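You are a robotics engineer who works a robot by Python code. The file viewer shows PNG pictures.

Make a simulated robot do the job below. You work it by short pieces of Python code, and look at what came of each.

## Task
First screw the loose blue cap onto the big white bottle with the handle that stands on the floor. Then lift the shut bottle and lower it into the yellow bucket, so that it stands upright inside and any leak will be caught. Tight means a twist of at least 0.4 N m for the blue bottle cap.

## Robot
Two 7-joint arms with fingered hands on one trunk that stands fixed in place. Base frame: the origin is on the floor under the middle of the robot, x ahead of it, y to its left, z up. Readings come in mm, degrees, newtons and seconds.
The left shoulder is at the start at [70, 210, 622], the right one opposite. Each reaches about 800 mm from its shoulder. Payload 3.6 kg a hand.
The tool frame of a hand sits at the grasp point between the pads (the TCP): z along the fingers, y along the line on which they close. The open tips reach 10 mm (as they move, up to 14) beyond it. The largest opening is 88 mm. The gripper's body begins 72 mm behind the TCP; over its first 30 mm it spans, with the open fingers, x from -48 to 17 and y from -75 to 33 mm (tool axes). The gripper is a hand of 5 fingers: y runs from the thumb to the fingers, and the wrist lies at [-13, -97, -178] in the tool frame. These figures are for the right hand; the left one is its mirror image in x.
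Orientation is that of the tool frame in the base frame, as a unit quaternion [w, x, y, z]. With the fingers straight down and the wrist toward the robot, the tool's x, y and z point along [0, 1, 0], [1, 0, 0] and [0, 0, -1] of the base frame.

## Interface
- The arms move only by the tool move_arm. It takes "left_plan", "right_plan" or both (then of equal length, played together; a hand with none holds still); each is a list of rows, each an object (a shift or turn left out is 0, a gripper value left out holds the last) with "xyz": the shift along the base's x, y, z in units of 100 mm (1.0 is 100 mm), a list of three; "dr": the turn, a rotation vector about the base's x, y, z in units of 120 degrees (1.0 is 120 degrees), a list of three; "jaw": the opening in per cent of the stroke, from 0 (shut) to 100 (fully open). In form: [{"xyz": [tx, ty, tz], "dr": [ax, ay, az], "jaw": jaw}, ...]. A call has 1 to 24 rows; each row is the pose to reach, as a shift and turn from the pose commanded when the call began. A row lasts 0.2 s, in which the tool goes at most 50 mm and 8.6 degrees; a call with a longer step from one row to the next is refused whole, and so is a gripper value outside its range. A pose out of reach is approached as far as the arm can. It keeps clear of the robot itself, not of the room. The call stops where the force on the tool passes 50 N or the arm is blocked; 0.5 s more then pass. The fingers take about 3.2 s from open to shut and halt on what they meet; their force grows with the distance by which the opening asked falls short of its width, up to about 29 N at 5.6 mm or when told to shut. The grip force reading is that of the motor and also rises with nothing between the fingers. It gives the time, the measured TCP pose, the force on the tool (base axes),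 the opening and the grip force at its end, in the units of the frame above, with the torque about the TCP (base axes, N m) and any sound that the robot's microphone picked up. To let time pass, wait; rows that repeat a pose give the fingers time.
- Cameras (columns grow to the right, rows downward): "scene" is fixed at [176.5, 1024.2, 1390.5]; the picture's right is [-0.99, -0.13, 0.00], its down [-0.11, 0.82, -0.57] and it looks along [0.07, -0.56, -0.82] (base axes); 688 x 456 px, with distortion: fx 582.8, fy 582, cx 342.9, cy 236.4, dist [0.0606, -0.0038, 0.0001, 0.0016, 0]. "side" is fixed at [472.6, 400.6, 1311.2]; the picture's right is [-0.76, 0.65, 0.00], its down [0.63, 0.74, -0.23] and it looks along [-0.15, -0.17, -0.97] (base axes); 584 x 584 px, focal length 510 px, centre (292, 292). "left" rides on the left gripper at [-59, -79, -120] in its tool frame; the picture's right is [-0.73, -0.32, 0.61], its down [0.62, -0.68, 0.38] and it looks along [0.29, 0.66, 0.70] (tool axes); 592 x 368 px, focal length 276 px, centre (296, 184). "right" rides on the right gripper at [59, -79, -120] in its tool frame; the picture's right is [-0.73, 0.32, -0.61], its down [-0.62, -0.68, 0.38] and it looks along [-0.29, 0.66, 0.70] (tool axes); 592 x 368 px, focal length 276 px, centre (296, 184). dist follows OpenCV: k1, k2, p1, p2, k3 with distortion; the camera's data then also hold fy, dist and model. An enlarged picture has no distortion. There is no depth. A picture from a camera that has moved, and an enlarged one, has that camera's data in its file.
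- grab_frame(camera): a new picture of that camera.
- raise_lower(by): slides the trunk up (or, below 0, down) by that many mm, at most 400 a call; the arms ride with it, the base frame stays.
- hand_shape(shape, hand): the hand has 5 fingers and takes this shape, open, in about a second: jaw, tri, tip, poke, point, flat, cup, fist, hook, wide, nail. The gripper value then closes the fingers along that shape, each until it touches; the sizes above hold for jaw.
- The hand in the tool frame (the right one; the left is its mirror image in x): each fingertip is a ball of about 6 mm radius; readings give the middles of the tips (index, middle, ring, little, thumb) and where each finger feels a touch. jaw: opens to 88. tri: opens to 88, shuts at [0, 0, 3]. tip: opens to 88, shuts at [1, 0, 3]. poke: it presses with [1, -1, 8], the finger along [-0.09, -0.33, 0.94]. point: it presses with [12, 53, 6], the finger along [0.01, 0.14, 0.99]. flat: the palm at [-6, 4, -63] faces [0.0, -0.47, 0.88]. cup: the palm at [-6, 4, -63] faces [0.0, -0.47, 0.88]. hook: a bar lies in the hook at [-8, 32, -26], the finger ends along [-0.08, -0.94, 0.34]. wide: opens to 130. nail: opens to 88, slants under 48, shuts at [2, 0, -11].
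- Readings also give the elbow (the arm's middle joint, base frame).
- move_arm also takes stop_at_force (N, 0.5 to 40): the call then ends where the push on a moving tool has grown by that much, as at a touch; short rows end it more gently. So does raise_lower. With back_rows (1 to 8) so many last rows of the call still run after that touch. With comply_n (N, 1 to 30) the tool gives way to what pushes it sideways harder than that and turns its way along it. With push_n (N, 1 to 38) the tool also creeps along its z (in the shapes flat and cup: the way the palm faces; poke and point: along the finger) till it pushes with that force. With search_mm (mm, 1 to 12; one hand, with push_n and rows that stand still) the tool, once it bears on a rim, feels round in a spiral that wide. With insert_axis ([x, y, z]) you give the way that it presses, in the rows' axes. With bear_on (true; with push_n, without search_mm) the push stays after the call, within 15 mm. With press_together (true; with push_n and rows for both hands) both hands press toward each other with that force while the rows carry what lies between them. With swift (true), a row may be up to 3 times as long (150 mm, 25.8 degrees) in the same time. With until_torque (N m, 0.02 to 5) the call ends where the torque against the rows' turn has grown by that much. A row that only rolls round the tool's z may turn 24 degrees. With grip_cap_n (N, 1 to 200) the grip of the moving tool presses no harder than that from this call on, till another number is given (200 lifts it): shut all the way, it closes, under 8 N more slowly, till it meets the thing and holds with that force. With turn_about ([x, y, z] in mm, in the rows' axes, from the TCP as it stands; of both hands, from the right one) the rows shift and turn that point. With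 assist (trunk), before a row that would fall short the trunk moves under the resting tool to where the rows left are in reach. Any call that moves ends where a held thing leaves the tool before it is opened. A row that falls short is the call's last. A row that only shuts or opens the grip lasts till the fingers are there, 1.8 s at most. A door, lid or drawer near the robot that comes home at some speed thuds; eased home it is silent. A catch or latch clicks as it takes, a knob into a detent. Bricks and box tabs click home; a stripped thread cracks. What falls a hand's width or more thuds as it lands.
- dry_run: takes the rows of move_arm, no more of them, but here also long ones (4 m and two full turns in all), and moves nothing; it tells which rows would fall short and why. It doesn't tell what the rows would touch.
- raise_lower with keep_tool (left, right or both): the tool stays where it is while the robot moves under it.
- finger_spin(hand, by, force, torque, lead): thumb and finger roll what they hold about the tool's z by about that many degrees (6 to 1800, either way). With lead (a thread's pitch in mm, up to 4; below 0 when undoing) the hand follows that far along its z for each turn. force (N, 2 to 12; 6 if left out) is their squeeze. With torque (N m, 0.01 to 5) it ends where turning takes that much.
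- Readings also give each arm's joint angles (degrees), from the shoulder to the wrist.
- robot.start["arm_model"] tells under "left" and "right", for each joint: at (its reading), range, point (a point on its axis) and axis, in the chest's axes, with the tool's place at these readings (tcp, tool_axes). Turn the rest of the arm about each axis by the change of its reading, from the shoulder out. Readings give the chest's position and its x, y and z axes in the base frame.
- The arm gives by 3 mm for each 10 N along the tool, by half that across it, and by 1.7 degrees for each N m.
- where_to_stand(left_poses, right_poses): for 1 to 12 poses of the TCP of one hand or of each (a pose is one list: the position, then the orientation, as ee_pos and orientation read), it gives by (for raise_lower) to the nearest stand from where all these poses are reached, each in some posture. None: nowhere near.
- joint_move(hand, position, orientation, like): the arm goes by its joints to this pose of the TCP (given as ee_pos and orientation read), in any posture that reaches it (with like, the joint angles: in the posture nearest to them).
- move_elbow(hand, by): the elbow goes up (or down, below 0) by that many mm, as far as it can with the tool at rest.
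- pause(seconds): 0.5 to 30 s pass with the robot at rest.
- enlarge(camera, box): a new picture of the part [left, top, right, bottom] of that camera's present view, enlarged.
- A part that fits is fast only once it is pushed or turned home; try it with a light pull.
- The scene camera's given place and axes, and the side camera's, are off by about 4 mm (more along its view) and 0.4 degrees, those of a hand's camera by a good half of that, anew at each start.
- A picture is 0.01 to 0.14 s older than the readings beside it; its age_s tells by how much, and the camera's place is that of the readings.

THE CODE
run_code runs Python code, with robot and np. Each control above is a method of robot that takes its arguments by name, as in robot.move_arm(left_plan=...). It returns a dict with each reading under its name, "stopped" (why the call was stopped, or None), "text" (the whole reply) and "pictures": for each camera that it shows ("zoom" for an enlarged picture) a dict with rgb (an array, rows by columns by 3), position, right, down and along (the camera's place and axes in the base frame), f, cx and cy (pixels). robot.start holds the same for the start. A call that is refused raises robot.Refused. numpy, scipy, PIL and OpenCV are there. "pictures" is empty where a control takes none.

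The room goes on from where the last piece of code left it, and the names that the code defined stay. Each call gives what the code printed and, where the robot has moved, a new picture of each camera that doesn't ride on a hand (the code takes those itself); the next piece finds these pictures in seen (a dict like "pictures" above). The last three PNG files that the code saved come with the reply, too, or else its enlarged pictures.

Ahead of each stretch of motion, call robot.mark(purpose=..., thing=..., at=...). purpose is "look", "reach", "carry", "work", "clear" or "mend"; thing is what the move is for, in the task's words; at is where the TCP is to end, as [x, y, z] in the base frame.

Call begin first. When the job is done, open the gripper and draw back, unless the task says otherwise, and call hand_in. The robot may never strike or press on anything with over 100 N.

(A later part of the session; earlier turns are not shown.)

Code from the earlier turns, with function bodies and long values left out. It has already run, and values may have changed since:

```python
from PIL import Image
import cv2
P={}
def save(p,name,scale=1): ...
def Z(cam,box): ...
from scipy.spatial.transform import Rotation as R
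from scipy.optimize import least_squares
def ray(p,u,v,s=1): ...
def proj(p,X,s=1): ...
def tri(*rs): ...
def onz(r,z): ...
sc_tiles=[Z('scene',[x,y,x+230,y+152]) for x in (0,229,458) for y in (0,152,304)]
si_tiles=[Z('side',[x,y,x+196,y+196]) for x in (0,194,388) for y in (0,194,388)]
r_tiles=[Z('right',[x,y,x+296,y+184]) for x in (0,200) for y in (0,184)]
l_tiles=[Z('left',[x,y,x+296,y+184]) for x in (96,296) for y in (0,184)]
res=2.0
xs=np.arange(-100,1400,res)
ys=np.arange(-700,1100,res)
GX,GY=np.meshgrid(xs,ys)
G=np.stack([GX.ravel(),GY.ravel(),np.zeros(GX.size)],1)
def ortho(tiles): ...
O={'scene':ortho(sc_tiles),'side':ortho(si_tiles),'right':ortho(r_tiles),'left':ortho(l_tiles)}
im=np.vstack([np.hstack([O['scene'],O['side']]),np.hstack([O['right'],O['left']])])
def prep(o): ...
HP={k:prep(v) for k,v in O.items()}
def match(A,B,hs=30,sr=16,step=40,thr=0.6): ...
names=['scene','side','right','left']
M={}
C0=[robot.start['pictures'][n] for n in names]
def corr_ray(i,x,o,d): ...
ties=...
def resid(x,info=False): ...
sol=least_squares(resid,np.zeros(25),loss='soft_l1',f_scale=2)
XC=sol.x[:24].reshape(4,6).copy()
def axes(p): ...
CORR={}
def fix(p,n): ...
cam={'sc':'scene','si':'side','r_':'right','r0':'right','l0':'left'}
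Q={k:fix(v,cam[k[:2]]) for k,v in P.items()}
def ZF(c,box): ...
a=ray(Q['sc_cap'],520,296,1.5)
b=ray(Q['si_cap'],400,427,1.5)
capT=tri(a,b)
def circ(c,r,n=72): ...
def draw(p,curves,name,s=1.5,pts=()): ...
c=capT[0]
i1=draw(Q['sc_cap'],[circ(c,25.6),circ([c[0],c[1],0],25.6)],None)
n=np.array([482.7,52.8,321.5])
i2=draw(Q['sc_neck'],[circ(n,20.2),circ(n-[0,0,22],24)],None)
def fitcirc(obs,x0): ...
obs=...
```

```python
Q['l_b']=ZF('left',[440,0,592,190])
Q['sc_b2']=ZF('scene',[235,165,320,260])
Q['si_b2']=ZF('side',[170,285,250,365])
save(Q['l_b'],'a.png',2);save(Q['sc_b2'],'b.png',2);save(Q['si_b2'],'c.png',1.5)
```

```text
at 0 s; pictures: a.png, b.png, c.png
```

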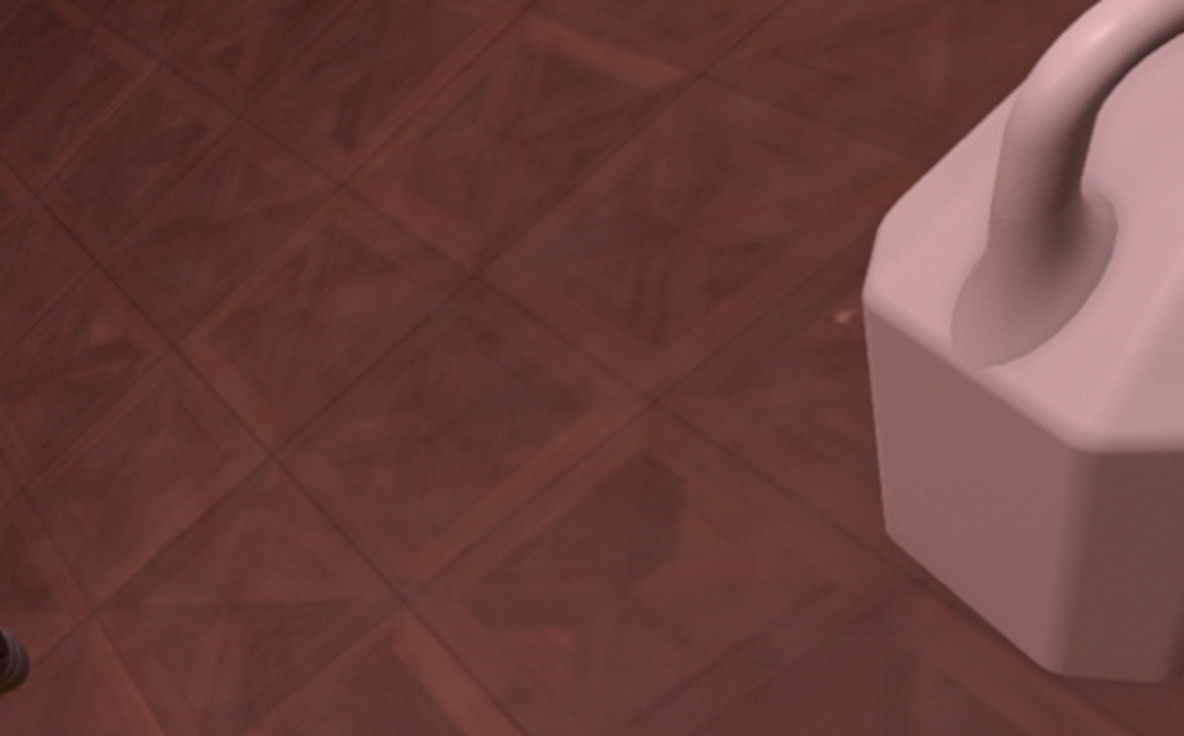

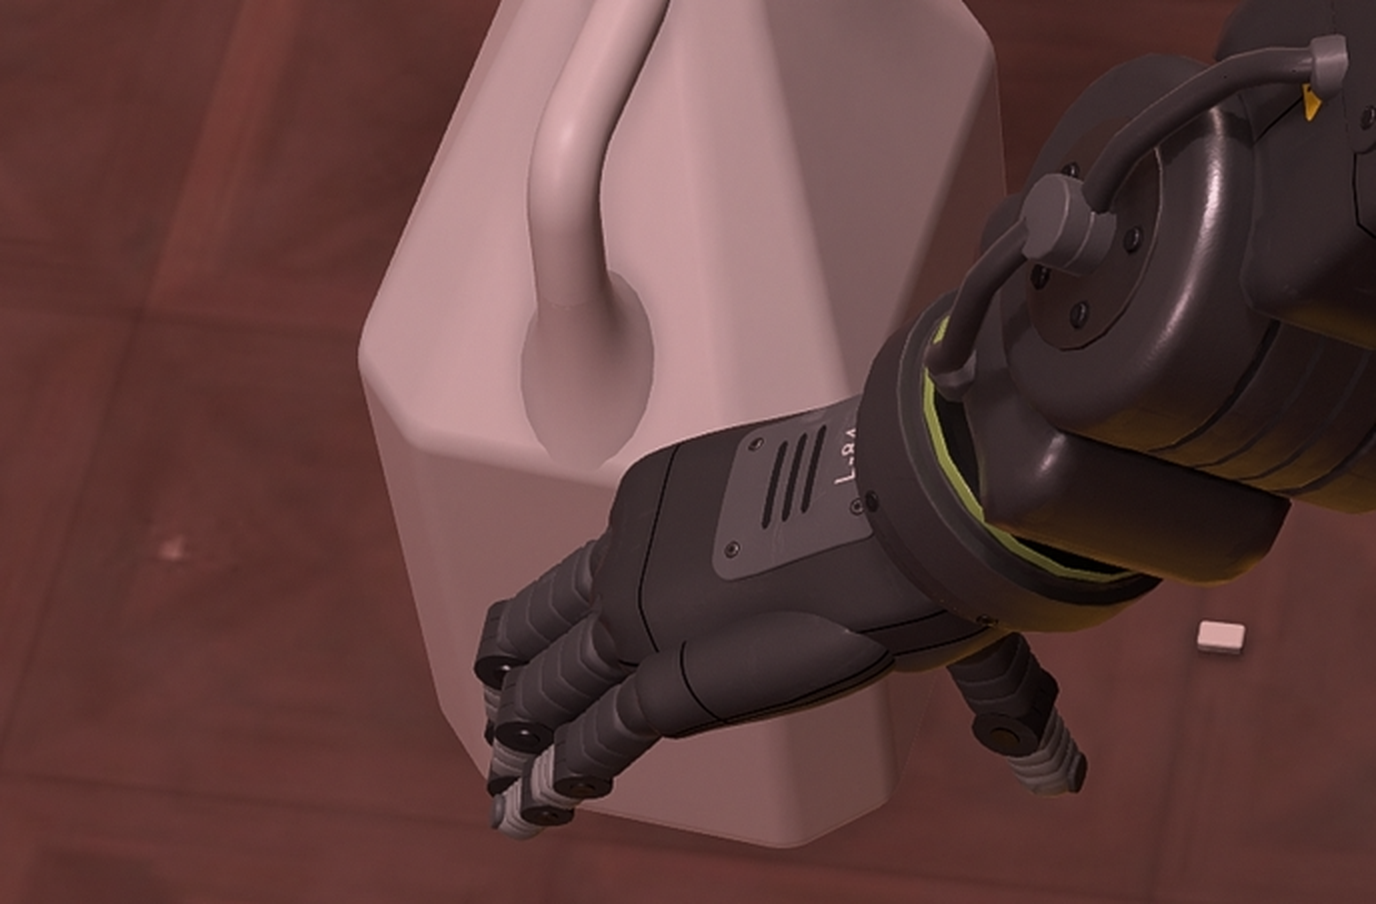

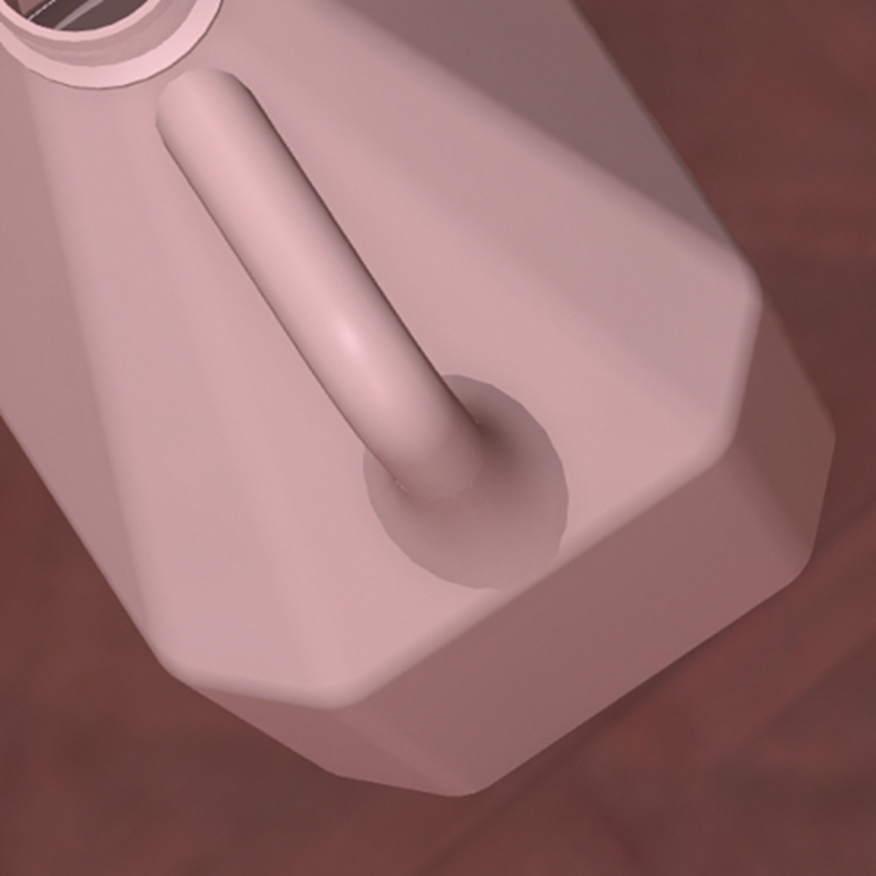

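```python
ang=np.radians(5.6);bd=np.array([np.sin(ang),np.cos(ang),0]);bn=np.array([np.cos(ang),-np.sin(ang),0])
neck=np.array([482.7,52.8,321.5])
def onplane(r,p0,nn):
    o,d=r;return o+d*((p0-o)@nn)/(d@nn)
def loc(X): return np.array([(X-neck)@bn,(X-neck)@bd,X[2]])
print('left cam');
for u,v in [(1037,205),(1045,150),(1062,95),(1095,50),(1140,15)]: print(loc(onplane(ray(Q['l_b'],u,v,2),neck,bn)))
print('scene cam')
for u,v in [(573,290),(564,200),(574,130),(604,60),(633,0)]: print(loc(onplane(ray(Q['sc_b2'],u,v,2),neck,bn)))
for u,v in [(440,420),(405,495),(375,570)]: print(loc(onplane(ray(Q['sc_neck'],u,v,1.5),neck,bn)))
X=tri(ray(Q['sc_neck'],444,386,1.5),ray(Q['si_neck'],508,568,1.5),ray(Q['r_neck'],415,275,1.5));print('root',X,loc(X[0]))
X=tri(ray(Q['sc_b2'],572,467,2),ray(Q['si_b2'],532,580,1.5),ray(Q['l_b'],965,360,2));print('foot',X,loc(X[0]))
print('width',[loc(onz(ray(Q['si_b2'],u,v,1.5),280)) for u,v in [(160,135),(252,85),(300,350),(385,295)]])
print('bottom')
for rs in [[ray(Q['l_b'],887,530,2),ray(Q['si_b2'],465,797,1.5)],[ray(Q['l_b'],1050,673,2),ray(Q['si_b2'],806,572,1.5),ray(Q['sc_b2'],792,848,2)],[ray(Q['l_b'],1165,682,2),ray(Q['si_b2'],835,432,1.5),ray(Q['sc_b2'],890,798,2)],[ray(Q['si_b2'],333,773,1.5),ray(Q['sc_b2'],442,715,2)]]:
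    X=tri(*rs);print(X,loc(X[0]))
for X in [[563.21, 139.2 , 187.53],[540.91, 166.38, 187.26],[450.33, 177.53, 191.27],[407.99,   9.67, 191.23],[429.  , -16.46, 191.28],[547.63,  -3.81, 194.14],[520.81, -24.69, 196.56],[474.53,-31.5,277.83]]: print(loc(np.array(X)))
bc=np.array([262.7,535.5,0])
i1=draw(Q['sc_bucket'],[circ(bc+[0,0,256],140,200),circ(bc+[0,0,256],128,200),circ(bc+[0,0,5],101,200),circ(bc,106,200)],'a.png',2)
i1=draw(Q['si_bucket'],[circ(bc+[0,0,256],140,200),circ(bc+[0,0,256],128,200),circ(bc+[0,0,5],101,200)],'b.png',1.5)
```

```text
left cam
[  0.   100.56 246.14]
[ -0.    99.41 266.45]
[  0.    96.02 282.69]
[  0.    88.62 290.38]
[  0.    78.25 291.5 ]
scene cam
[  0.   103.06 247.51]
[ -0.    98.62 279.59]
[  0.    85.26 292.14]
[ -0.    59.76 290.76]
[  0.    35.37 287.22]
[  0.    30.98 288.28]
[  0.    60.11 291.73]
[  0.    85.59 291.71]
root (array([485.18,  76.12, 293.06]), array([0.5 , 0.05, 0.55])) [  0.19  23.45 293.06]
foot (array([495.96, 172.15, 191.4 ]), array([0.22, 0.54, 0.75])) [  1.55 120.07 191.4 ]
width [array([  9.97,  27.1 , 280.  ]), array([ -9.5 ,  28.82, 280.  ]), array([ 10.37,  77.11, 280.  ]), array([ -8.36,  77.36, 280.  ])]
bottom
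(array([542.43, 166.61,  18.11]), array([0.32, 0.32])) [ 48.34 119.1   18.11]
(array([449.51, 177.04,  16.7 ]), array([0.21, 0.2 , 0.27])) [-45.16 120.41  16.7 ]
(array([423.59, 155.79,  16.49]), array([0.25, 0.15, 0.12])) [-68.88  96.73  16.49]
(array([562.82, 141.93,  13.29]), array([0.19, 0.19])) [71.04 96.52 13.29]
[ 71.69  93.84 187.53]
[ 46.85 118.72 187.26]
[-44.39 120.98 191.27]
[-70.14 -50.21 191.23]
[-46.69 -74.17 191.28]
[ 70.14 -50.   194.14]
[ 45.49 -73.4  196.56]
[  0.1  -84.69 277.83]
at 0 s; pictures: a.png, b.png
```

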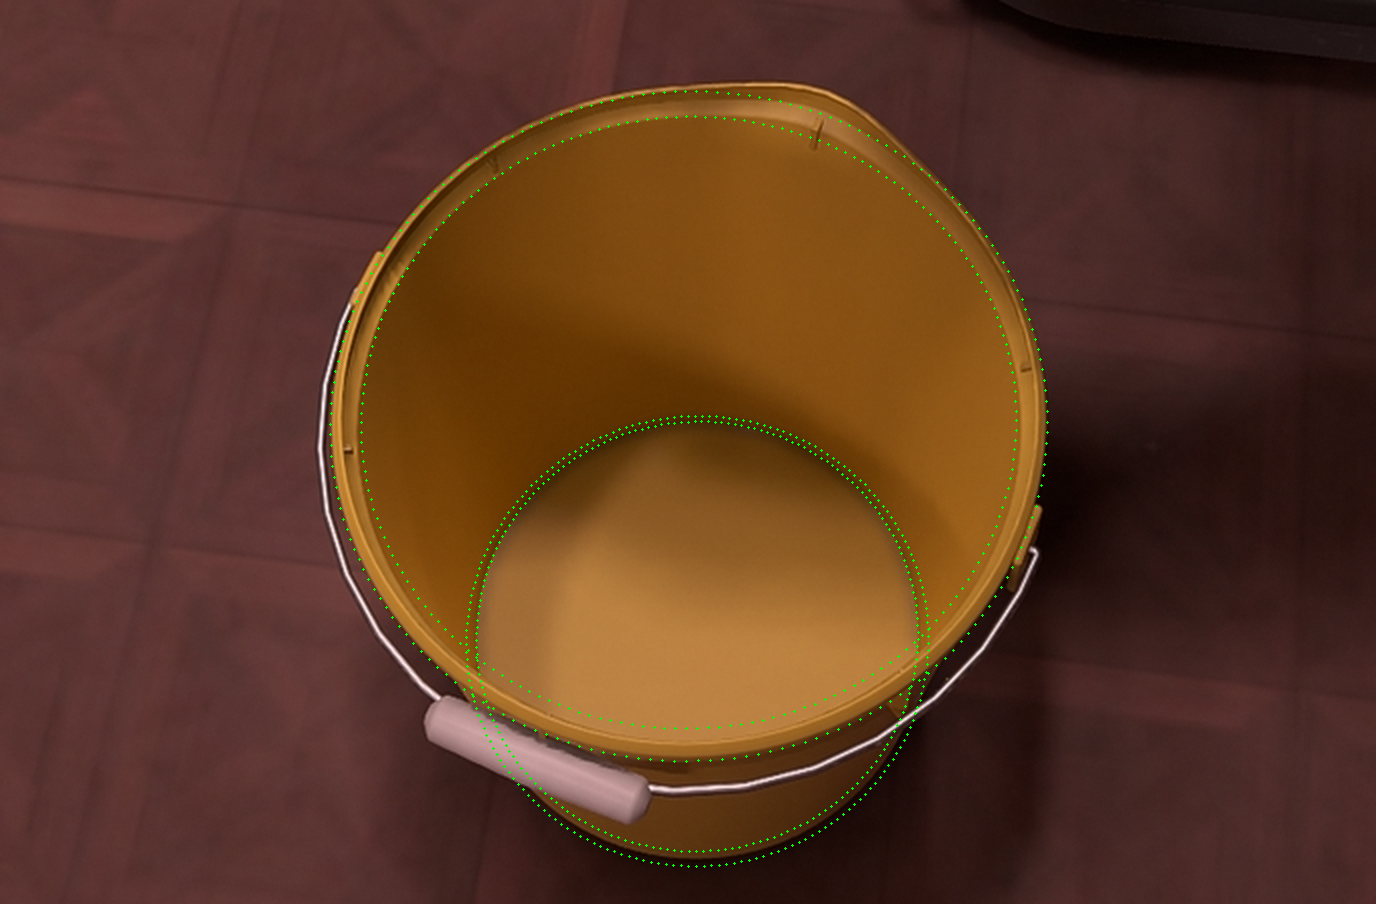

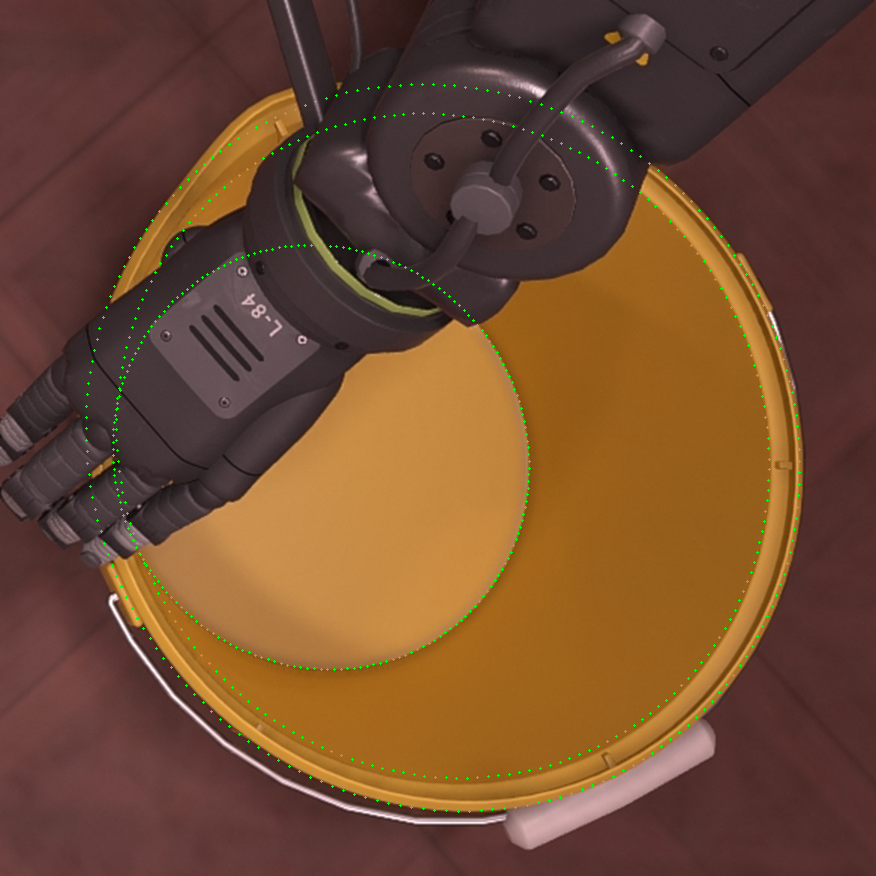

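```python
R0=R.from_matrix(np.array([[0,1,0],[1,0,0],[0,0,-1]]).T)
def Ry(psi): return R.from_euler('z',psi,degrees=True)*R0
def q2R(q): return R.from_quat([q[1],q[2],q[3],q[0]])
def R2q(r):
    q=r.as_quat();return [float(q[3]),float(q[0]),float(q[1]),float(q[2])]
S=dict(robot.start)
def pose(h,s=None):
    s=s or S
    return np.array(s[h+'_ee_pos'],float),q2R(s[h+'_orientation'])
def row(p0,r0,p,r,jaw=None):
    d={'xyz':[float(v) for v in (np.array(p)-p0)/100],'dr':[float(v) for v in np.degrees((r*r0.inv()).as_rotvec())/120]}
    if jaw is not None: d['jaw']=float(jaw)
    return d
AM=robot.start['arm_model']
def fk(h,q,cz=621.5):
    m=AM[h];Rm=np.eye(3);t=np.zeros(3);pts=[]
    for i in range(7):
        p=np.array(m['point'][i]);a=np.array(m['axis'][i]);a=a/np.linalg.norm(a)
        pts.append(Rm@p+t)
        Ri=R.from_rotvec(a*np.radians(q[i]-m['at'][i])).as_matrix()
        t=t+Rm@(p-Ri@p);Rm=Rm@Ri
    c=np.array([1.2,0.4,cz])
    return Rm@np.array(m['tcp'])+t+c,R.from_matrix(Rm@np.array(m['tool_axes']).T),np.array(pts)+c
def ik(h,p,r,q0,cz=621.5,marg=2):
    rg=np.array(AM[h]['range']);q0=np.clip(q0,rg[:,0]+marg+.01,rg[:,1]-marg-.01)
    def f(q):
        a,b,_=fk(h,q,cz);return np.r_[a-p,np.degrees((b*r.inv()).as_rotvec())*3,(q-q0)*0.01]
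    s=least_squares(f,q0,bounds=(rg[:,0]+marg,rg[:,1]-marg));return s.x,np.linalg.norm(s.fun[:6])
cap=np.array([351,-250.6,0.])
p0,r0=pose('right')
for ps in (90,120,150):
    wp=[(cap+[60,60,450],Ry(10)),(cap+[0,0,120],Ry(20)),(cap+[0,0,19],Ry(20)),(cap+[30,40,330],Ry(60)),(neck+[0,0,60],Ry(ps)),(neck+[0,0,10],Ry(ps))]+[(neck+[0,0,10],Ry(a)) for a in range(ps-15,-120,-15)]
    d=robot.dry_run(right_plan=[row(p0,r0,*w) for w in wp[:24]])
    print(ps,d['text'])
```

```text
90 right hand would fall short: row 4, 5, 6, 7, 17, 18, 19 (row 4: joint 3, 7 at its end (1 is at the shoulder); short by 30.0 mm and 4.0 degrees; no clear posture reaches the last pose from here; it does with the tool turned by [14.0, -4.0, 0.0] degrees about the base axes; with assist the robot looks for a place from which the rows are in reach)
right fingertips at the last pose, as now bent (base frame): [[474.0, 3.0, 330.0], [460.0, 6.0, 329.0], [446.0, 9.0, 332.0], [434.0, 15.0, 348.0], [495.0, 100.0, 331.0]]
120 right hand would fall short: row 4, 5, 6, 7, 8, 9, 19, 20, 21 (row 4: joint 3, 7 at its end (1 is at the shoulder); short by 30.0 mm and 4.0 degrees; no clear posture reaches the last pose from here; it does with the tool turned by [14.0, -4.0, 0.0] degrees about the base axes; with assist the robot looks for a place from which the rows are in reach)
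right fingertips at the last pose, as now bent (base frame): [[474.0, 3.0, 330.0], [460.0, 6.0, 329.0], [446.0, 9.0, 332.0], [434.0, 15.0, 348.0], [495.0, 100.0, 331.0]]
150 right hand would fall short: row 4, 5, 6, 7, 8, 9, 10, 11, 21, 22, 23 (row 4: joint 3, 7 at its end (1 is at the shoulder); short by 30.0 mm and 4.0 degrees; no clear posture reaches the last pose from here; it does with the tool turned by [14.0, -4.0, 0.0] degrees about the base axes; with assist the robot looks for a place from which the rows are in reach)
right fingertips at the last pose, as now bent (base frame): [[474.0, 3.0, 330.0], [460.0, 6.0, 329.0], [446.0, 9.0, 332.0], [434.0, 15.0, 348.0], [495.0, 100.0, 331.0]]
at 0 s; pictures: scene, side
```

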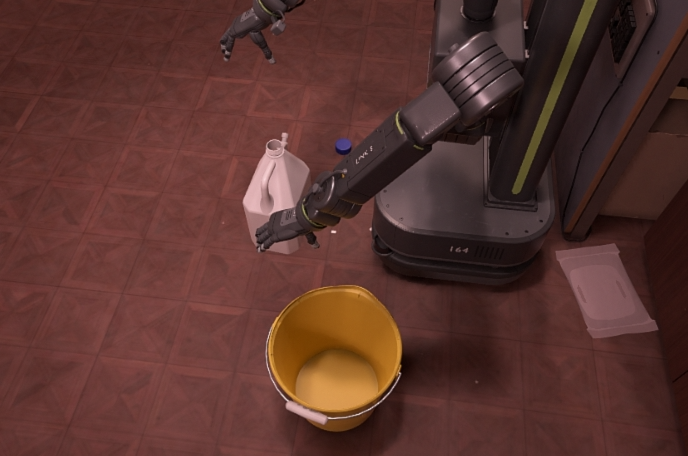

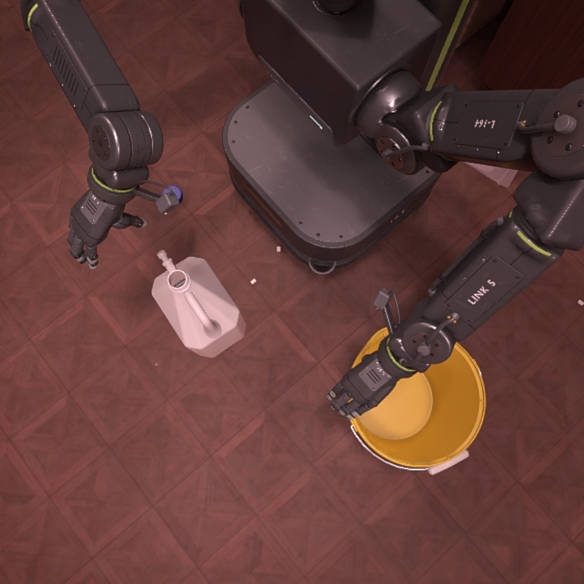

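```python
rng=np.random.default_rng(0)
def sols(h,p,r,cz=621.5,n=14):
    rg=np.array(AM[h]['range']);out=[]
    for k in range(n):
        q,e=ik(h,p,r,rng.uniform(rg[:,0],rg[:,1]),cz)
        if e<1: out.append(q)
    return out
q=np.array(S['right_joint angles'])
for w in [(cap+[100,100,500],Ry(0)),(cap+[60,60,450],Ry(0)),(cap+[20,20,300],Ry(0)),(cap+[0,0,120],Ry(0)),(cap+[0,0,19],Ry(0)),(cap+[20,20,200],Ry(10)),(cap+[60,100,350],Ry(20)),(neck+[0,0,60],Ry(45))]:
    q,e=ik('right',*w,q);print(q,round(e,1),fk('right',q)[2][3])
qq=q.copy()
for a in range(45,160,15):
    q,e=ik('right',neck+[0,0,5],Ry(a),q);print(a,q,round(e,1),fk('right',q)[2][3])
q=qq
for a in range(45,-120,-15):
    q,e=ik('right',neck+[0,0,5],Ry(a),q);print(a,q,round(e,1),fk('right',q)[2][3])
```

```text
[ 115.47   53.04 -105.91  132.68 -112.52   76.84  -96.78] 0.0 [ 259.88 -439.07  703.37]
[ 120.09   62.39 -120.93  142.   -121.42   71.07  -94.34] 3.9 [ 219.4  -471.03  690.95]
[  87.62   71.83 -125.63  141.65 -162.     64.7   -87.06] 0.0 [ 187.31 -494.74  599.59]
[ -25.65   22.74   -2.14  112.29 -162.     48.15 -170.  ] 16.2 [ -25.96 -327.83  353.11]
[ -18.48   22.39  -10.76   87.7  -162.     29.24 -170.  ] 17.6 [   7.05 -322.05  341.16]
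[ -20.91   27.11   -4.76  125.72 -162.     63.31 -170.  ] 2.0 [  -0.27 -347.9   354.68]
[  31.9    54.66  -47.86  137.48 -144.3    79.   -133.78] 0.0 [ 189.93 -448.19  466.14]
[  55.66   18.52  -62.32  106.65 -136.28   79.   -152.24] 0.0 [ 324.81 -283.44  464.42]
45 [  50.62   19.27  -65.44  103.51 -141.02   72.21 -153.5 ] 0.0 [ 308.56 -286.63  442.01]
60 [  55.44   21.65  -68.93   99.85 -126.79   64.52 -170.  ] 0.0 [ 319.25 -298.35  463.12]
75 [ 102.56   14.65 -128.59   97.35  -90.08   16.87 -170.  ] 8.8 [ 369.04 -266.31  670.17]
90 [ 110.47    4.29 -145.     89.96 -162.    -18.11  -98.87] 10.6 [ 365.79 -217.05  707.25]
105 [ 108.37    3.9  -145.     84.65 -162.    -29.26 -110.73] 21.7 [ 368.77 -214.96  696.35]
120 [ 106.39    3.03 -145.     79.69 -162.    -39.13 -121.61] 37.0 [ 371.21 -210.31  685.99]
135 [ 104.67    1.87 -145.     75.22 -162.    -47.74 -131.57] 55.8 [ 372.93 -204.04  676.94]
150 [ 103.35    0.55 -145.     71.42 -162.    -55.05 -140.82] 77.4 [ 373.9  -196.97  669.9 ]
45 [  50.62   19.27  -65.44  103.51 -141.02   72.21 -153.5 ] 0.0 [ 308.56 -286.63  442.01]
30 [  51.25   17.49  -68.3   105.21 -150.45   79.   -135.36] 0.0 [ 311.55 -276.8   442.12]
15 [  69.92   17.34  -90.06  104.84 -145.79   79.   -103.48] 0.0 [ 353.29 -274.13  518.49]
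0 [  85.89   10.45 -107.34  102.43 -135.72   79.    -76.9 ] 0.0 [ 375.27 -238.94  591.52]
-15 [  95.41    1.8  -117.31   98.14 -123.29   79.    -58.38] 0.0 [ 377.17 -194.49  637.91]
-30 [ 100.84   -6.05 -123.4    92.24 -109.88   79.    -45.94] 0.0 [ 369.9  -154.21  663.4 ]
-45 [ 104.13  -12.97 -128.38   85.01  -95.77   79.    -37.53] 0.0 [ 359.1  -119.65  676.46]
-60 [ 106.29  -19.44 -134.09   76.74  -80.48   79.    -32.  ] 0.0 [346.4  -88.92 682.05]
-75 [ 106.84  -21.   -137.05   72.14  -69.58   79.    -25.79] 9.3 [343.21 -82.3  682.81]
-90 [ 106.9   -21.   -139.04   68.99  -60.2    79.    -18.49] 19.4 [343.61 -83.   682.5 ]
-105 [ 106.78  -21.   -141.35   65.91  -50.53   79.    -10.86] 26.9 [344.26 -83.84 681.33]
at 0 s; pictures: none, as the robot has not moved
```

```python
for cz in (621.5,720,800):
    print('cz',cz)
    q=np.array([20,45,-60,90,0,-20,40.])
    for w in [(cap+[0,0,120],Ry(0)),(cap+[0,0,19],Ry(0)),(cap+[20,20,200],Ry(10)),(cap+[60,100,350],Ry(20)),(neck+[0,0,60],Ry(45))]:
        q,e=ik('right',*w,q,cz);print(q,round(e,1),fk('right',q,cz)[2][3])
    qq=q.copy()
    for a in range(45,190,20):
        q,e=ik('right',neck+[0,0,5],Ry(a),q,cz);print(a,q,round(e,1),fk('right',q,cz)[2][3])
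    for a in range(125,-120,-20):
        q,e=ik('right',neck+[0,0,5],Ry(a),q,cz);print(a,q,round(e,1),fk('right',q,cz)[2][3])
```

```text
cz 621.5
[ -4.38  56.07 -47.53 113.66  -5.03 -48.7   71.09] 0.0 [  75.46 -452.93  431.14]
[ -3.65  42.86 -49.03  89.46 -15.45 -34.82  73.65] 0.0 [  74.21 -402.87  380.68]
[  5.1   63.92 -49.09 125.91   9.99 -52.79  59.73] 0.0 [ 102.98 -476.31  468.84]
[ 31.85  54.67 -47.85 137.5   35.67 -79.    46.23] 0.0 [ 189.79 -448.22  466.08]
[ 55.64  18.54 -62.33 106.68  43.71 -79.    27.78] 0.0 [ 324.74 -283.53  464.35]
45 [ 50.6   19.28 -65.46 103.54  38.96 -72.21  26.51] 0.0 [ 308.48 -286.71  441.93]
65 [ 52.69  20.36 -64.59  98.28  55.72 -66.49   0.98] 0.0 [ 313.88 -292.47  452.  ]
85 [ 54.38  18.26 -62.81  90.15  71.56 -68.74 -26.42] 0.0 [ 321.4  -281.96  458.37]
105 [ 56.78  13.84 -61.68  79.81  82.91 -76.86 -51.26] 0.0 [ 332.1  -258.93  467.  ]
125 [ 67.85  10.81 -75.81  67.91 101.66 -79.   -74.05] 0.0 [ 356.81 -240.32  513.09]
145 [  83.76    2.81 -104.69   54.98  131.32  -79.   -101.56] 0.0 [ 375.13 -197.5   581.41]
165 [  96.65   -9.79 -137.17   50.28  162.    -79.   -129.99] 9.5 [ 369.25 -139.03  635.66]
185 [ 100.97  -14.67 -143.74   53.74  162.    -79.   -146.05] 24.0 [ 361.33 -116.36  654.88]
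125 [  98.68    3.29 -131.11   67.89  162.    -53.95  -97.97] 0.0 [ 376.71 -206.4   649.69]
105 [ 102.45    7.63 -133.21   79.79  162.    -35.56  -81.48] 0.0 [ 373.73 -230.41  668.88]
85 [ 107.83    7.61 -138.58   90.13  162.    -16.61  -62.66] 0.0 [ 368.29 -232.3   695.28]
65 [ 100.23   16.33 -125.03   98.26   77.13  -21.94   27.63] 0.0 [ 369.09 -274.07  659.14]
45 [  93.45   18.78 -115.9   103.53   51.62  -40.88   62.02] 0.0 [ 368.97 -284.65  627.39]
25 [  90.76   15.96 -112.72  105.34   44.48  -57.96   84.12] 0.0 [ 372.36 -269.2   614.88]
5 [  88.94   11.   -110.63  103.49   45.11  -73.47  101.32] 0.0 [ 376.02 -242.41  606.25]
-15 [  95.42    1.83 -117.33   98.19   56.7   -79.    121.64] 0.0 [ 377.17 -194.62  637.95]
-35 [ 102.12   -8.42 -125.09   90.02   74.73  -79.    137.27] 0.0 [ 366.57 -142.24  668.89]
-55 [ 105.67  -17.27 -131.99   79.66   94.22  -79.    146.48] 0.0 [350.86 -99.01 680.93]
-75 [ 106.86  -21.   -137.05   72.19  110.43  -79.    154.24] 9.2 [343.19 -82.3  682.91]
-95 [ 106.9   -21.   -139.77   68.    123.    -79.    164.05] 22.2 [343.77 -83.26 682.32]
-115 [ 106.74  -21.   -144.53   62.73  138.61  -79.    170.  ] 31.7 [345.03 -85.04 680.32]
cz 720
[ -7.8   40.2  -41.8   90.15 -13.11 -34.1   65.84] 0.0 [  58.43 -393.48  472.21]
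[ -3.17  21.17 -32.61  55.08 -31.06 -12.85  68.13] 0.0 [  78.9  -306.36  427.24]
[ -3.15  50.07 -44.51 106.82   1.9  -41.2   53.25] 0.0 [  79.39 -432.51  506.33]
[ 15.5   49.18 -46.25 127.03  21.48 -66.93  40.42] 0.0 [ 147.61 -428.78  516.66]
[ 39.73  15.74 -58.48  99.69  31.73 -71.01  18.14] 0.0 [ 275.12 -269.66  497.85]
45 [ 36.02  15.3  -60.61  93.09  28.81 -62.68  16.31] 0.0 [ 259.89 -266.82  483.99]
65 [ 40.32  16.57 -61.64  87.74  48.45 -58.56  -9.82] 0.0 [ 275.91 -273.27  499.57]
85 [ 43.67  14.32 -60.75  79.27  65.58 -62.43 -38.13] 0.0 [ 290.23 -261.64  510.71]
105 [ 47.53   9.61 -60.15  68.08  76.68 -71.6  -63.37] 0.0 [ 306.3  -236.66  524.08]
125 [ 55.17   4.35 -67.52  54.27  88.41 -79.   -85.68] 0.0 [ 329.36 -206.87  553.83]
145 [  70.78   -4.5  -103.13   36.59  124.31  -79.   -112.05] 0.0 [ 354.61 -158.16  614.52]
165 [  80.74  -15.64 -143.99   32.21  162.    -79.   -136.77] 11.2 [ 353.25 -111.41  650.72]
185 [  83.55  -17.49 -145.     37.54  154.89  -79.   -149.04] 24.2 [ 353.08 -102.5   664.81]
125 [  84.82   -1.46 -134.13   54.25  162.    -52.75 -105.6 ] 0.0 [ 373.04 -181.88  672.93]
105 [  88.23    4.08 -134.73   68.06  162.    -33.4   -89.49] 0.0 [ 376.63 -211.81  690.73]
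85 [  92.4     5.36 -139.1    79.25  162.    -13.62  -71.09] 0.0 [ 377.77 -220.32  711.6 ]
65 [  96.15    3.16 -145.     86.72  162.      3.54  -50.76] 7.5 [ 377.87 -210.92  729.93]
45 [  94.4     5.91 -145.     90.33  162.     14.9   -38.71] 34.5 [ 377.67 -225.66  720.48]
25 [  91.76    8.37 -145.     93.46  162.     26.47  -27.81] 63.9 [ 376.44 -238.76  706.25]
5 [  88.48   10.31 -145.     96.05  162.     37.88  -17.38] 94.9 [ 374.02 -249.12  688.75]
-15 [  85.21   11.74 -145.     97.66  162.     46.99   -6.2 ] 126.9 [ 370.7  -256.67  671.52]
-35 [   7.87  -21.    -31.76   85.55  133.17   79.   -115.95] 28.3 [133.44 -86.02 445.48]
-55 [  6.62 -21.   -31.38  84.16 129.52  79.   -98.34] 58.6 [127.55 -86.17 444.12]
-75 [  5.67 -21.   -29.99  83.31 129.21  79.   -81.76] 90.0 [123.37 -86.73 443.02]
-95 [  5.43 -21.   -28.02  82.3  132.24  79.   -64.72] 120.1 [122.69 -87.55 442.53]
-115 [  6.64 -21.   -25.75  79.99 139.14  79.   -45.7 ] 146.0 [129.12 -88.51 443.41]
cz 800
[ -6.57  23.62 -30.83  64.22 -20.42 -17.26  57.25] 0.0 [  62.53 -319.46  511.8 ]
[12.05  5.13 -7.33 11.14 -2.2  12.07 10.56] 31.1 [ 162.62 -233.94  507.08]
[-14.38  22.48 -16.58  87.25  11.49 -30.69   9.83] 0.0 [  26.35 -319.83  515.16]
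[ -7.13  23.97 -21.17 114.47  13.88 -61.46   9.29] 0.0 [  62.14 -325.23  514.06]
[ 19.31   1.77 -37.82  89.41  17.33 -66.85  -6.28] 0.0 [ 193.79 -201.88  518.02]
45 [ 18.15   1.17 -38.59  79.61  17.41 -56.71  -8.79] 0.0 [ 187.75 -198.36  515.57]
65 [ 24.07   3.52 -40.62  73.84  37.08 -58.38 -32.98] 0.0 [ 215.99 -210.18  528.71]
85 [ 30.26   2.26 -41.18  64.31  51.54 -64.66 -57.55] 0.0 [ 244.19 -203.21  546.02]
105 [ 37.55  -1.73 -41.89  50.57  59.97 -73.06 -80.54] 0.0 [ 274.06 -181.64  571.05]
125 [  48.33   -8.92  -46.9    28.08   67.54  -79.   -104.61] 0.0 [ 307.4  -141.79  616.19]
145 [  58.8   -15.16  -87.85   11.2   106.06  -79.   -125.94] 12.5 [ 317.53 -102.17  652.2 ]
165 [  65.    -19.52 -145.     12.83  157.07  -79.   -142.56] 25.7 [317.1  -92.23 659.3 ]
185 [  67.77  -20.57 -145.     19.25  147.75  -79.   -153.99] 35.1 [321.57 -87.07 672.26]
125 [  68.31   -9.29 -135.06   28.02  162.    -60.1  -113.88] 0.0 [ 340.77 -140.7   670.89]
105 [  74.15   -0.31 -133.77   50.55  162.    -36.74  -97.17] 0.0 [ 359.61 -187.88  697.57]
85 [  77.92    3.16 -136.76   64.29  162.    -15.82  -79.39] 0.0 [ 366.23 -207.53  715.6 ]
65 [  82.61    0.56 -145.     73.6   162.      3.92  -56.18] 1.7 [ 371.33 -196.87  737.6 ]
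45 [  81.06    2.84 -145.     77.6   162.     16.64  -43.24] 25.7 [ 369.83 -209.12  729.42]
25 [  78.62    4.6  -145.     80.32  162.     28.42  -31.18] 53.1 [ 366.46 -218.52  716.72]
5 [  75.72    5.83 -145.     81.85  162.     38.58  -19.28] 82.9 [ 361.62 -225.1   701.85]
-15 [  23.52   -4.04  -55.37   73.72  162.     78.15 -107.64] 0.0 [ 207.06 -164.78  527.94]
-35 [  15.55  -21.    -33.24   64.4   136.01   79.   -103.22] 0.9 [169.16 -85.44 536.56]
-55 [ 15.53 -21.   -31.99  62.06 134.96  79.   -86.07] 32.5 [169.41 -85.94 536.42]
-75 [ 17.13 -21.   -30.13  58.34 137.88  79.   -69.24] 63.1 [177.32 -86.69 539.19]
-95 [ 34.58 -21.   -38.6   33.07 162.    79.   -43.6 ] 84.1 [247.92 -83.44 583.07]
-115 [ 33.25 -21.   -30.69  34.03 162.    79.   -29.63] 102.4 [245.38 -86.52 579.25]
at 0 s; pictures: none, as the robot has not moved
```

```python
q0=np.array(S['right_joint angles'])
for ps,z,seed in [(10,120,[0,50,-48,110,0,-48,65]),(40,120,[20,60,-70,110,20,-35,30]),(60,120,[20,60,-70,110,50,-35,-10])]:
    q1,e=ik('right',cap+[0,0,z],Ry(ps),np.array(seed,float));print(ps,q1,e)
    for t in np.linspace(0,1,9):
        p,r,pts=fk('right',q0+(q1-q0)*t);print('  ',p,r.apply([0,0,1]),r.apply([0,1,0]),pts[3])
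```

```text
10 [ -2.83  58.94 -49.01 112.56  -0.69 -40.54  62.51] 0.00057386930708851
   [514.85  31.29 566.56] [ 0.  0. -1.] [1. 0. 0.] [ 343.22 -264.51  753.22]
   [467.44  86.52 510.94] [-0.36  0.55 -0.76] [ 0.87 -0.1  -0.48] [ 361.07 -292.68  680.22]
   [443.61 118.09 503.64] [-0.37  0.9  -0.21] [ 0.44 -0.02 -0.9 ] [ 357.46 -320.44  606.95]
   [460.56 113.45 503.55] [0.02 0.97 0.25] [-0.14  0.25 -0.96] [ 333.74 -347.49  540.1 ]
   [500.94  71.7  473.03] [0.56 0.77 0.31] [-0.53  0.62 -0.58] [ 293.35 -373.55  485.49]
   [529.86   1.8  399.83] [ 0.9   0.44 -0.04] [-0.44  0.9  -0.01] [ 241.48 -398.31  447.42]
   [518.22 -82.81 298.45] [ 0.84  0.15 -0.53] [0.07 0.93 0.37] [ 184.43 -421.48  428.11]
   [ 455.91 -169.74  196.59] [ 0.46  0.   -0.89] [0.67 0.66 0.35] [ 128.78 -442.76  427.53]
   [ 351.  -250.6  120. ] [-0. -0. -1.] [ 0.98  0.17 -0.  ] [  80.61 -461.85  443.31]
40 [ 19.49  66.83 -72.77 106.57  25.09 -18.35  28.09] 0.001688356430246642
   [514.85  31.29 566.56] [ 0.  0. -1.] [1. 0. 0.] [ 343.22 -264.51  753.22]
   [471.11  61.53 505.96] [-0.38  0.47 -0.8 ] [ 0.87 -0.12 -0.48] [ 356.79 -297.89  692.49]
   [444.8   82.16 486.45] [-0.44  0.83 -0.34] [ 0.46 -0.11 -0.88] [ 353.71 -330.27  631.81]
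   [452.78  80.1  478.33] [-0.13  0.99  0.09] [-0.11  0.08 -0.99] [ 334.91 -361.23  576.15]
   [485.01  48.7  449.8 ] [0.37 0.9  0.22] [-0.55  0.4  -0.73] [ 302.88 -390.38  529.95]
   [513.02 -10.24 385.35] [ 0.77  0.64 -0.02] [-0.63  0.74 -0.24] [ 261.34 -417.34  496.61]
   [507.24 -87.84 292.44] [ 0.82  0.33 -0.47] [-0.28  0.94  0.17] [ 214.89 -441.74  478.17]
   [ 452.03 -171.83  194.93] [ 0.51  0.09 -0.86] [0.3  0.92 0.27] [ 168.54 -463.25  475.1 ]
   [ 351.  -250.6  120. ] [ 0. -0. -1.] [ 0.77  0.64 -0.  ] [ 127.15 -481.56  486.22]
60 [ 18.8   65.25 -66.98 101.01  80.1  -21.75 -41.64] 0.009871204736679814
   [514.85  31.29 566.56] [ 0.  0. -1.] [1. 0. 0.] [ 343.22 -264.51  753.22]
   [450.11  67.32 511.16] [-0.48  0.43 -0.76] [ 0.85  0.   -0.53] [ 357.11 -296.84  692.49]
   [416.83  93.93 517.87] [-0.61  0.76 -0.2 ] [ 0.44  0.12 -0.89] [ 354.53 -328.3   631.72]
   [442.91  90.26 538.05] [-0.28  0.9   0.34] [-0.04  0.34 -0.94] [ 336.38 -358.49  575.78]
   [508.99  46.93 518.29] [0.32 0.79 0.52] [-0.38  0.61 -0.69] [ 305.05 -387.05  529.02]
   [563.92 -29.21 435.96] [0.82 0.51 0.25] [-0.43  0.85 -0.31] [ 264.14 -413.6   494.81]
   [ 559.7  -118.48  311.3 ] [ 0.93  0.2  -0.3 ] [-0.2   0.98  0.02] [ 218.12 -437.79  475.2 ]
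   [ 480.89 -197.72  191.3 ] [ 0.59  0.   -0.81] [0.17 0.98 0.13] [ 171.9  -459.32  470.73]
   [ 351.  -250.6  120. ] [ 0. -0. -1.] [ 0.5   0.87 -0.  ] [ 130.23 -477.86  480.32]
at 0 s; pictures: none, as the robot has not moved
```

```python
def test(wp):
    n=len(wp)
    wp=wp+[(neck+[0,0,50],Ry(110)),(neck+[0,0,5],Ry(110))]+[(neck+[0,0,5],Ry(a)) for a in (80,50,20,-10,-30,-50,0,60,110)]
    d=robot.dry_run(right_plan=[row(p0,r0,*w) for w in wp[:24]])
    return n,d
for pc in (-30,0,20,40,55,70,90):
    n,d=test([(cap+[70,100,400],Ry(pc*.5)),(cap+[0,0,120],Ry(pc)),(cap+[0,0,19],Ry(pc)),(cap+[0,0,100],Ry(pc)),(cap+[60,100,350],Ry((pc+110)/2))])
    print(pc,d['text'].split('\n')[0][:260])
print(d.keys())
```

```text
-30 right hand would fall short: row 2, 3, 4, 5, 6, 7, 8, 9, 16 (row 2: joint 3, 5 at its end (1 is at the shoulder); short by 67.0 mm and 3.0 degrees; another posture of the arm reaches the last pose; with assist the robot looks for a place from which the rows ar
0 right hand would fall short: row 2, 3, 4, 5, 6, 7, 8, 9, 16 (row 2: joint 5 at its end (1 is at the shoulder); short by 164.0 mm and 0.0 degrees; another posture of the arm reaches the last pose; with assist the robot looks for a place from which the rows are 
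20 right hand would fall short: row 5, 6, 7, 8, 9, 16 (row 5: joint 3, 7 at its end (1 is at the shoulder); short by 12.0 mm and 2.0 degrees; another posture of the arm reaches the last pose; with assist the robot looks for a place from which the rows are in reac
40 right hand would fall short: row 5, 6, 7, 8, 9, 16 (row 5: joint 3, 7 at its end (1 is at the shoulder); short by 80.0 mm and 11.0 degrees; another posture of the arm reaches the last pose; with assist the robot looks for a place from which the rows are in rea
55 right hand would fall short: row 5, 6, 7, 8, 9, 16 (row 5: joint 3, 7 at its end (1 is at the shoulder); short by 162.0 mm and 17.0 degrees; another posture of the arm reaches the last pose; with assist the robot looks for a place from which the rows are in re
70 right hand would fall short: row 5, 6, 7, 8, 16 (row 5: joint 3, 5 at its end (1 is at the shoulder); short by 226.0 mm and 16.0 degrees; another posture of the arm reaches the last pose; with assist the robot looks for a place from which the rows are in reach
90 right hand would fall short: row 2, 3, 4, 5, 6, 7, 8, 9, 16 (row 2: joint 3, 7 at its end (1 is at the shoulder); short by 192.0 mm and 29.0 degrees; another posture of the arm reaches the last pose; with assist the robot looks for a place from which the rows 
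dict_keys(['stopped', 'text', 'right hand would fall short', 'right fingertips at the last pose, as now bent (base frame)', 'pictures'])
at 0 s; pictures: scene, side
```

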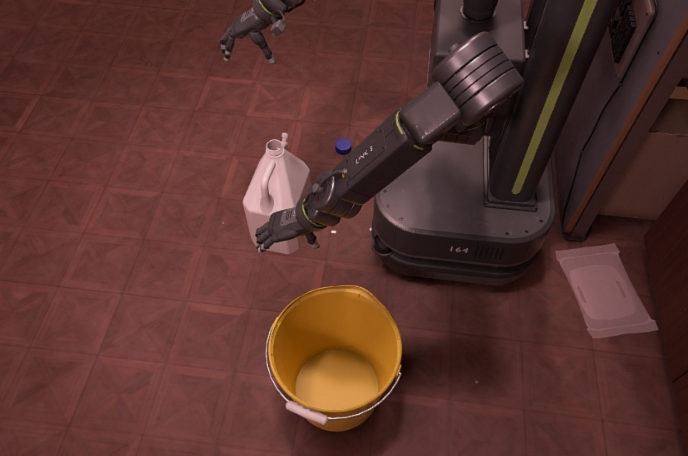

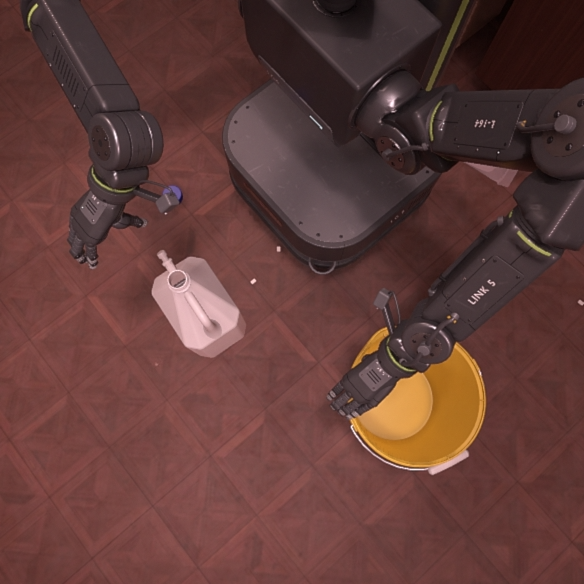

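```python
def tilt(psi,a): return R.from_euler('z',psi,degrees=True)*R.from_euler('y',-a,degrees=True)*R0
from scipy.spatial.transform import Slerp
def follow(h,q,pa,ra,pb,rb,n=8,cz=621.5):
    sl=Slerp([0,1],R.concatenate([ra,rb]))
    em=0
    for t in np.linspace(0,1,n+1)[1:]:
        q,e=ik(h,pa+(pb-pa)*t,sl(t),q,cz);em=max(em,e)
    return q,em
def jpath(h,qa,qb,cz=621.5):
    F=[fk(h,qa+(qb-qa)*t,cz) for t in np.linspace(0,1,17)]
    ps=np.array([f[0] for f in F]);u=(ps[-1]-ps[0]);L=np.linalg.norm(u);u/=L
    dev=np.linalg.norm(np.cross(ps-ps[0],u),axis=1).max()
    return round(np.linalg.norm(np.diff(ps,axis=0),axis=1).sum()/L,2),round(dev),round(sum(np.degrees((F[i+1][1]*F[i][1].inv()).magnitude()) for i in range(16)))
for via in ([410,-160,370],[400,-185,310]):
  for ps in (30,50):
    for a in (0,15,30):
        qv,e=follow('right',q0,p0,r0,np.array(via,float),tilt(ps,a))
        qs=qv+np.array([0,0,0,0,180,-2*qv[5],180])
        q1,e1=follow('right',qs,np.array(via,float),tilt(ps,a),cap+[0,0,100],Ry(50),4)
        print(via,ps,a,qv.round(),q1.round(),round(e,1),round(e1,1),jpath('right',qv,q1))
```

```text
[410, -160, 370] 30 0 [ 102.   64. -120.  137. -134.   49. -120.] [  50.   63. -111.  100.    0.   -7.   57.] 0.0 0.0 (np.float64(1.36), 81, 347)
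[410, -160, 370] 30 15 [  87.   73. -113.  142. -162.   43. -110.] [  52.   63. -114.  100.   -9.   -7.   67.] 0.0 0.0 (np.float64(1.22), 70, 351)
[410, -160, 370] 30 30 [ -12.   58.  -16.  142. -162.   37. -147.] [ 12.  62. -62. 100.  61. -18. -19.] 9.6 0.0 (np.float64(1.78), 90, 359)
[410, -160, 370] 50 0 [ 102.   66. -120.  132. -114.   38. -156.] [  45.   64. -105.  100.   19.   -7.   36.] 0.0 0.0 (np.float64(1.49), 70, 361)
[410, -160, 370] 50 15 [ 104.   74. -129.  134. -135.   20. -146.] [  48.   64. -108.  100.    9.   -7.   46.] 0.0 0.0 (np.float64(1.28), 61, 362)
[410, -160, 370] 50 30 [  54.   81.  -86.  133. -162.    7. -132.] [  46.   64. -106.  100.   16.   -7.   39.] 0.0 0.0 (np.float64(1.21), 62, 362)
[400, -185, 310] 30 0 [  95.   67. -127.  134. -148.   42. -117.] [  52.   63. -113.  100.   -6.   -7.   63.] 0.0 0.0 (np.float64(1.44), 74, 346)
[400, -185, 310] 30 15 [  13.   72.  -46.  136. -162.   39. -132.] [ 32.  65. -88. 100.  46. -10.   4.] 0.0 0.0 (np.float64(1.87), 95, 353)
[400, -185, 310] 30 30 [ -24.   53.  -10.  134. -160.   25. -158.] [  8.  61. -57. 100.  62. -20. -22.] 0.1 0.0 (np.float64(2.01), 73, 355)
[400, -185, 310] 50 0 [ 100.   67. -130.  128. -125.   28. -153.] [  46.   64. -106.  100.   15.   -7.   40.] 0.0 0.0 (np.float64(1.62), 63, 361)
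[400, -185, 310] 50 15 [  95.   75. -132.  129. -156.   12. -133.] [  50.   64. -111.  100.    2.   -7.   55.] 0.0 0.0 (np.float64(1.36), 52, 362)
[400, -185, 310] 50 30 [  18.   79.  -58.  125. -162.   -1. -142.] [  43.   64. -102.  100.   24.   -8.   30.] 0.0 0.0 (np.float64(1.34), 61, 360)
at 0 s; pictures: none, as the robot has not moved
```

```python
for pc in (25,35,45):
  for hi,lo in ((50,-55),(55,-60),(60,-65),(65,-70)):
    wp=[(cap+[70,100,400],Ry(pc*.5)),(cap+[0,0,120],Ry(pc)),(cap+[0,0,19],Ry(pc)),(cap+[0,0,100],Ry(pc)),(cap+[60,100,330],Ry((pc+hi)/2)),(neck+[0,0,50],Ry(hi)),(neck+[0,0,10],Ry(hi))]
    wp+=[(neck+[0,0,8],Ry(a)) for a in (30,0,-30,-45,lo,-30,0,30,hi,0,lo,0,hi)]
    d=robot.dry_run(right_plan=[row(p0,r0,*w) for w in wp[:24]])
    print(pc,hi,lo,d['text'].split('\n')[0][:200])
```

```text
25 50 -55 every row is in reach
25 55 -60 every row is in reach
25 60 -65 every row is in reach
25 65 -70 every row is in reach
35 50 -55 every row is in reach
35 55 -60 every row is in reach
35 60 -65 every row is in reach
35 65 -70 every row is in reach
45 50 -55 every row is in reach
45 55 -60 every row is in reach
45 60 -65 every row is in reach
45 65 -70 every row is in reach
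at 0 s; pictures: scene, side
```

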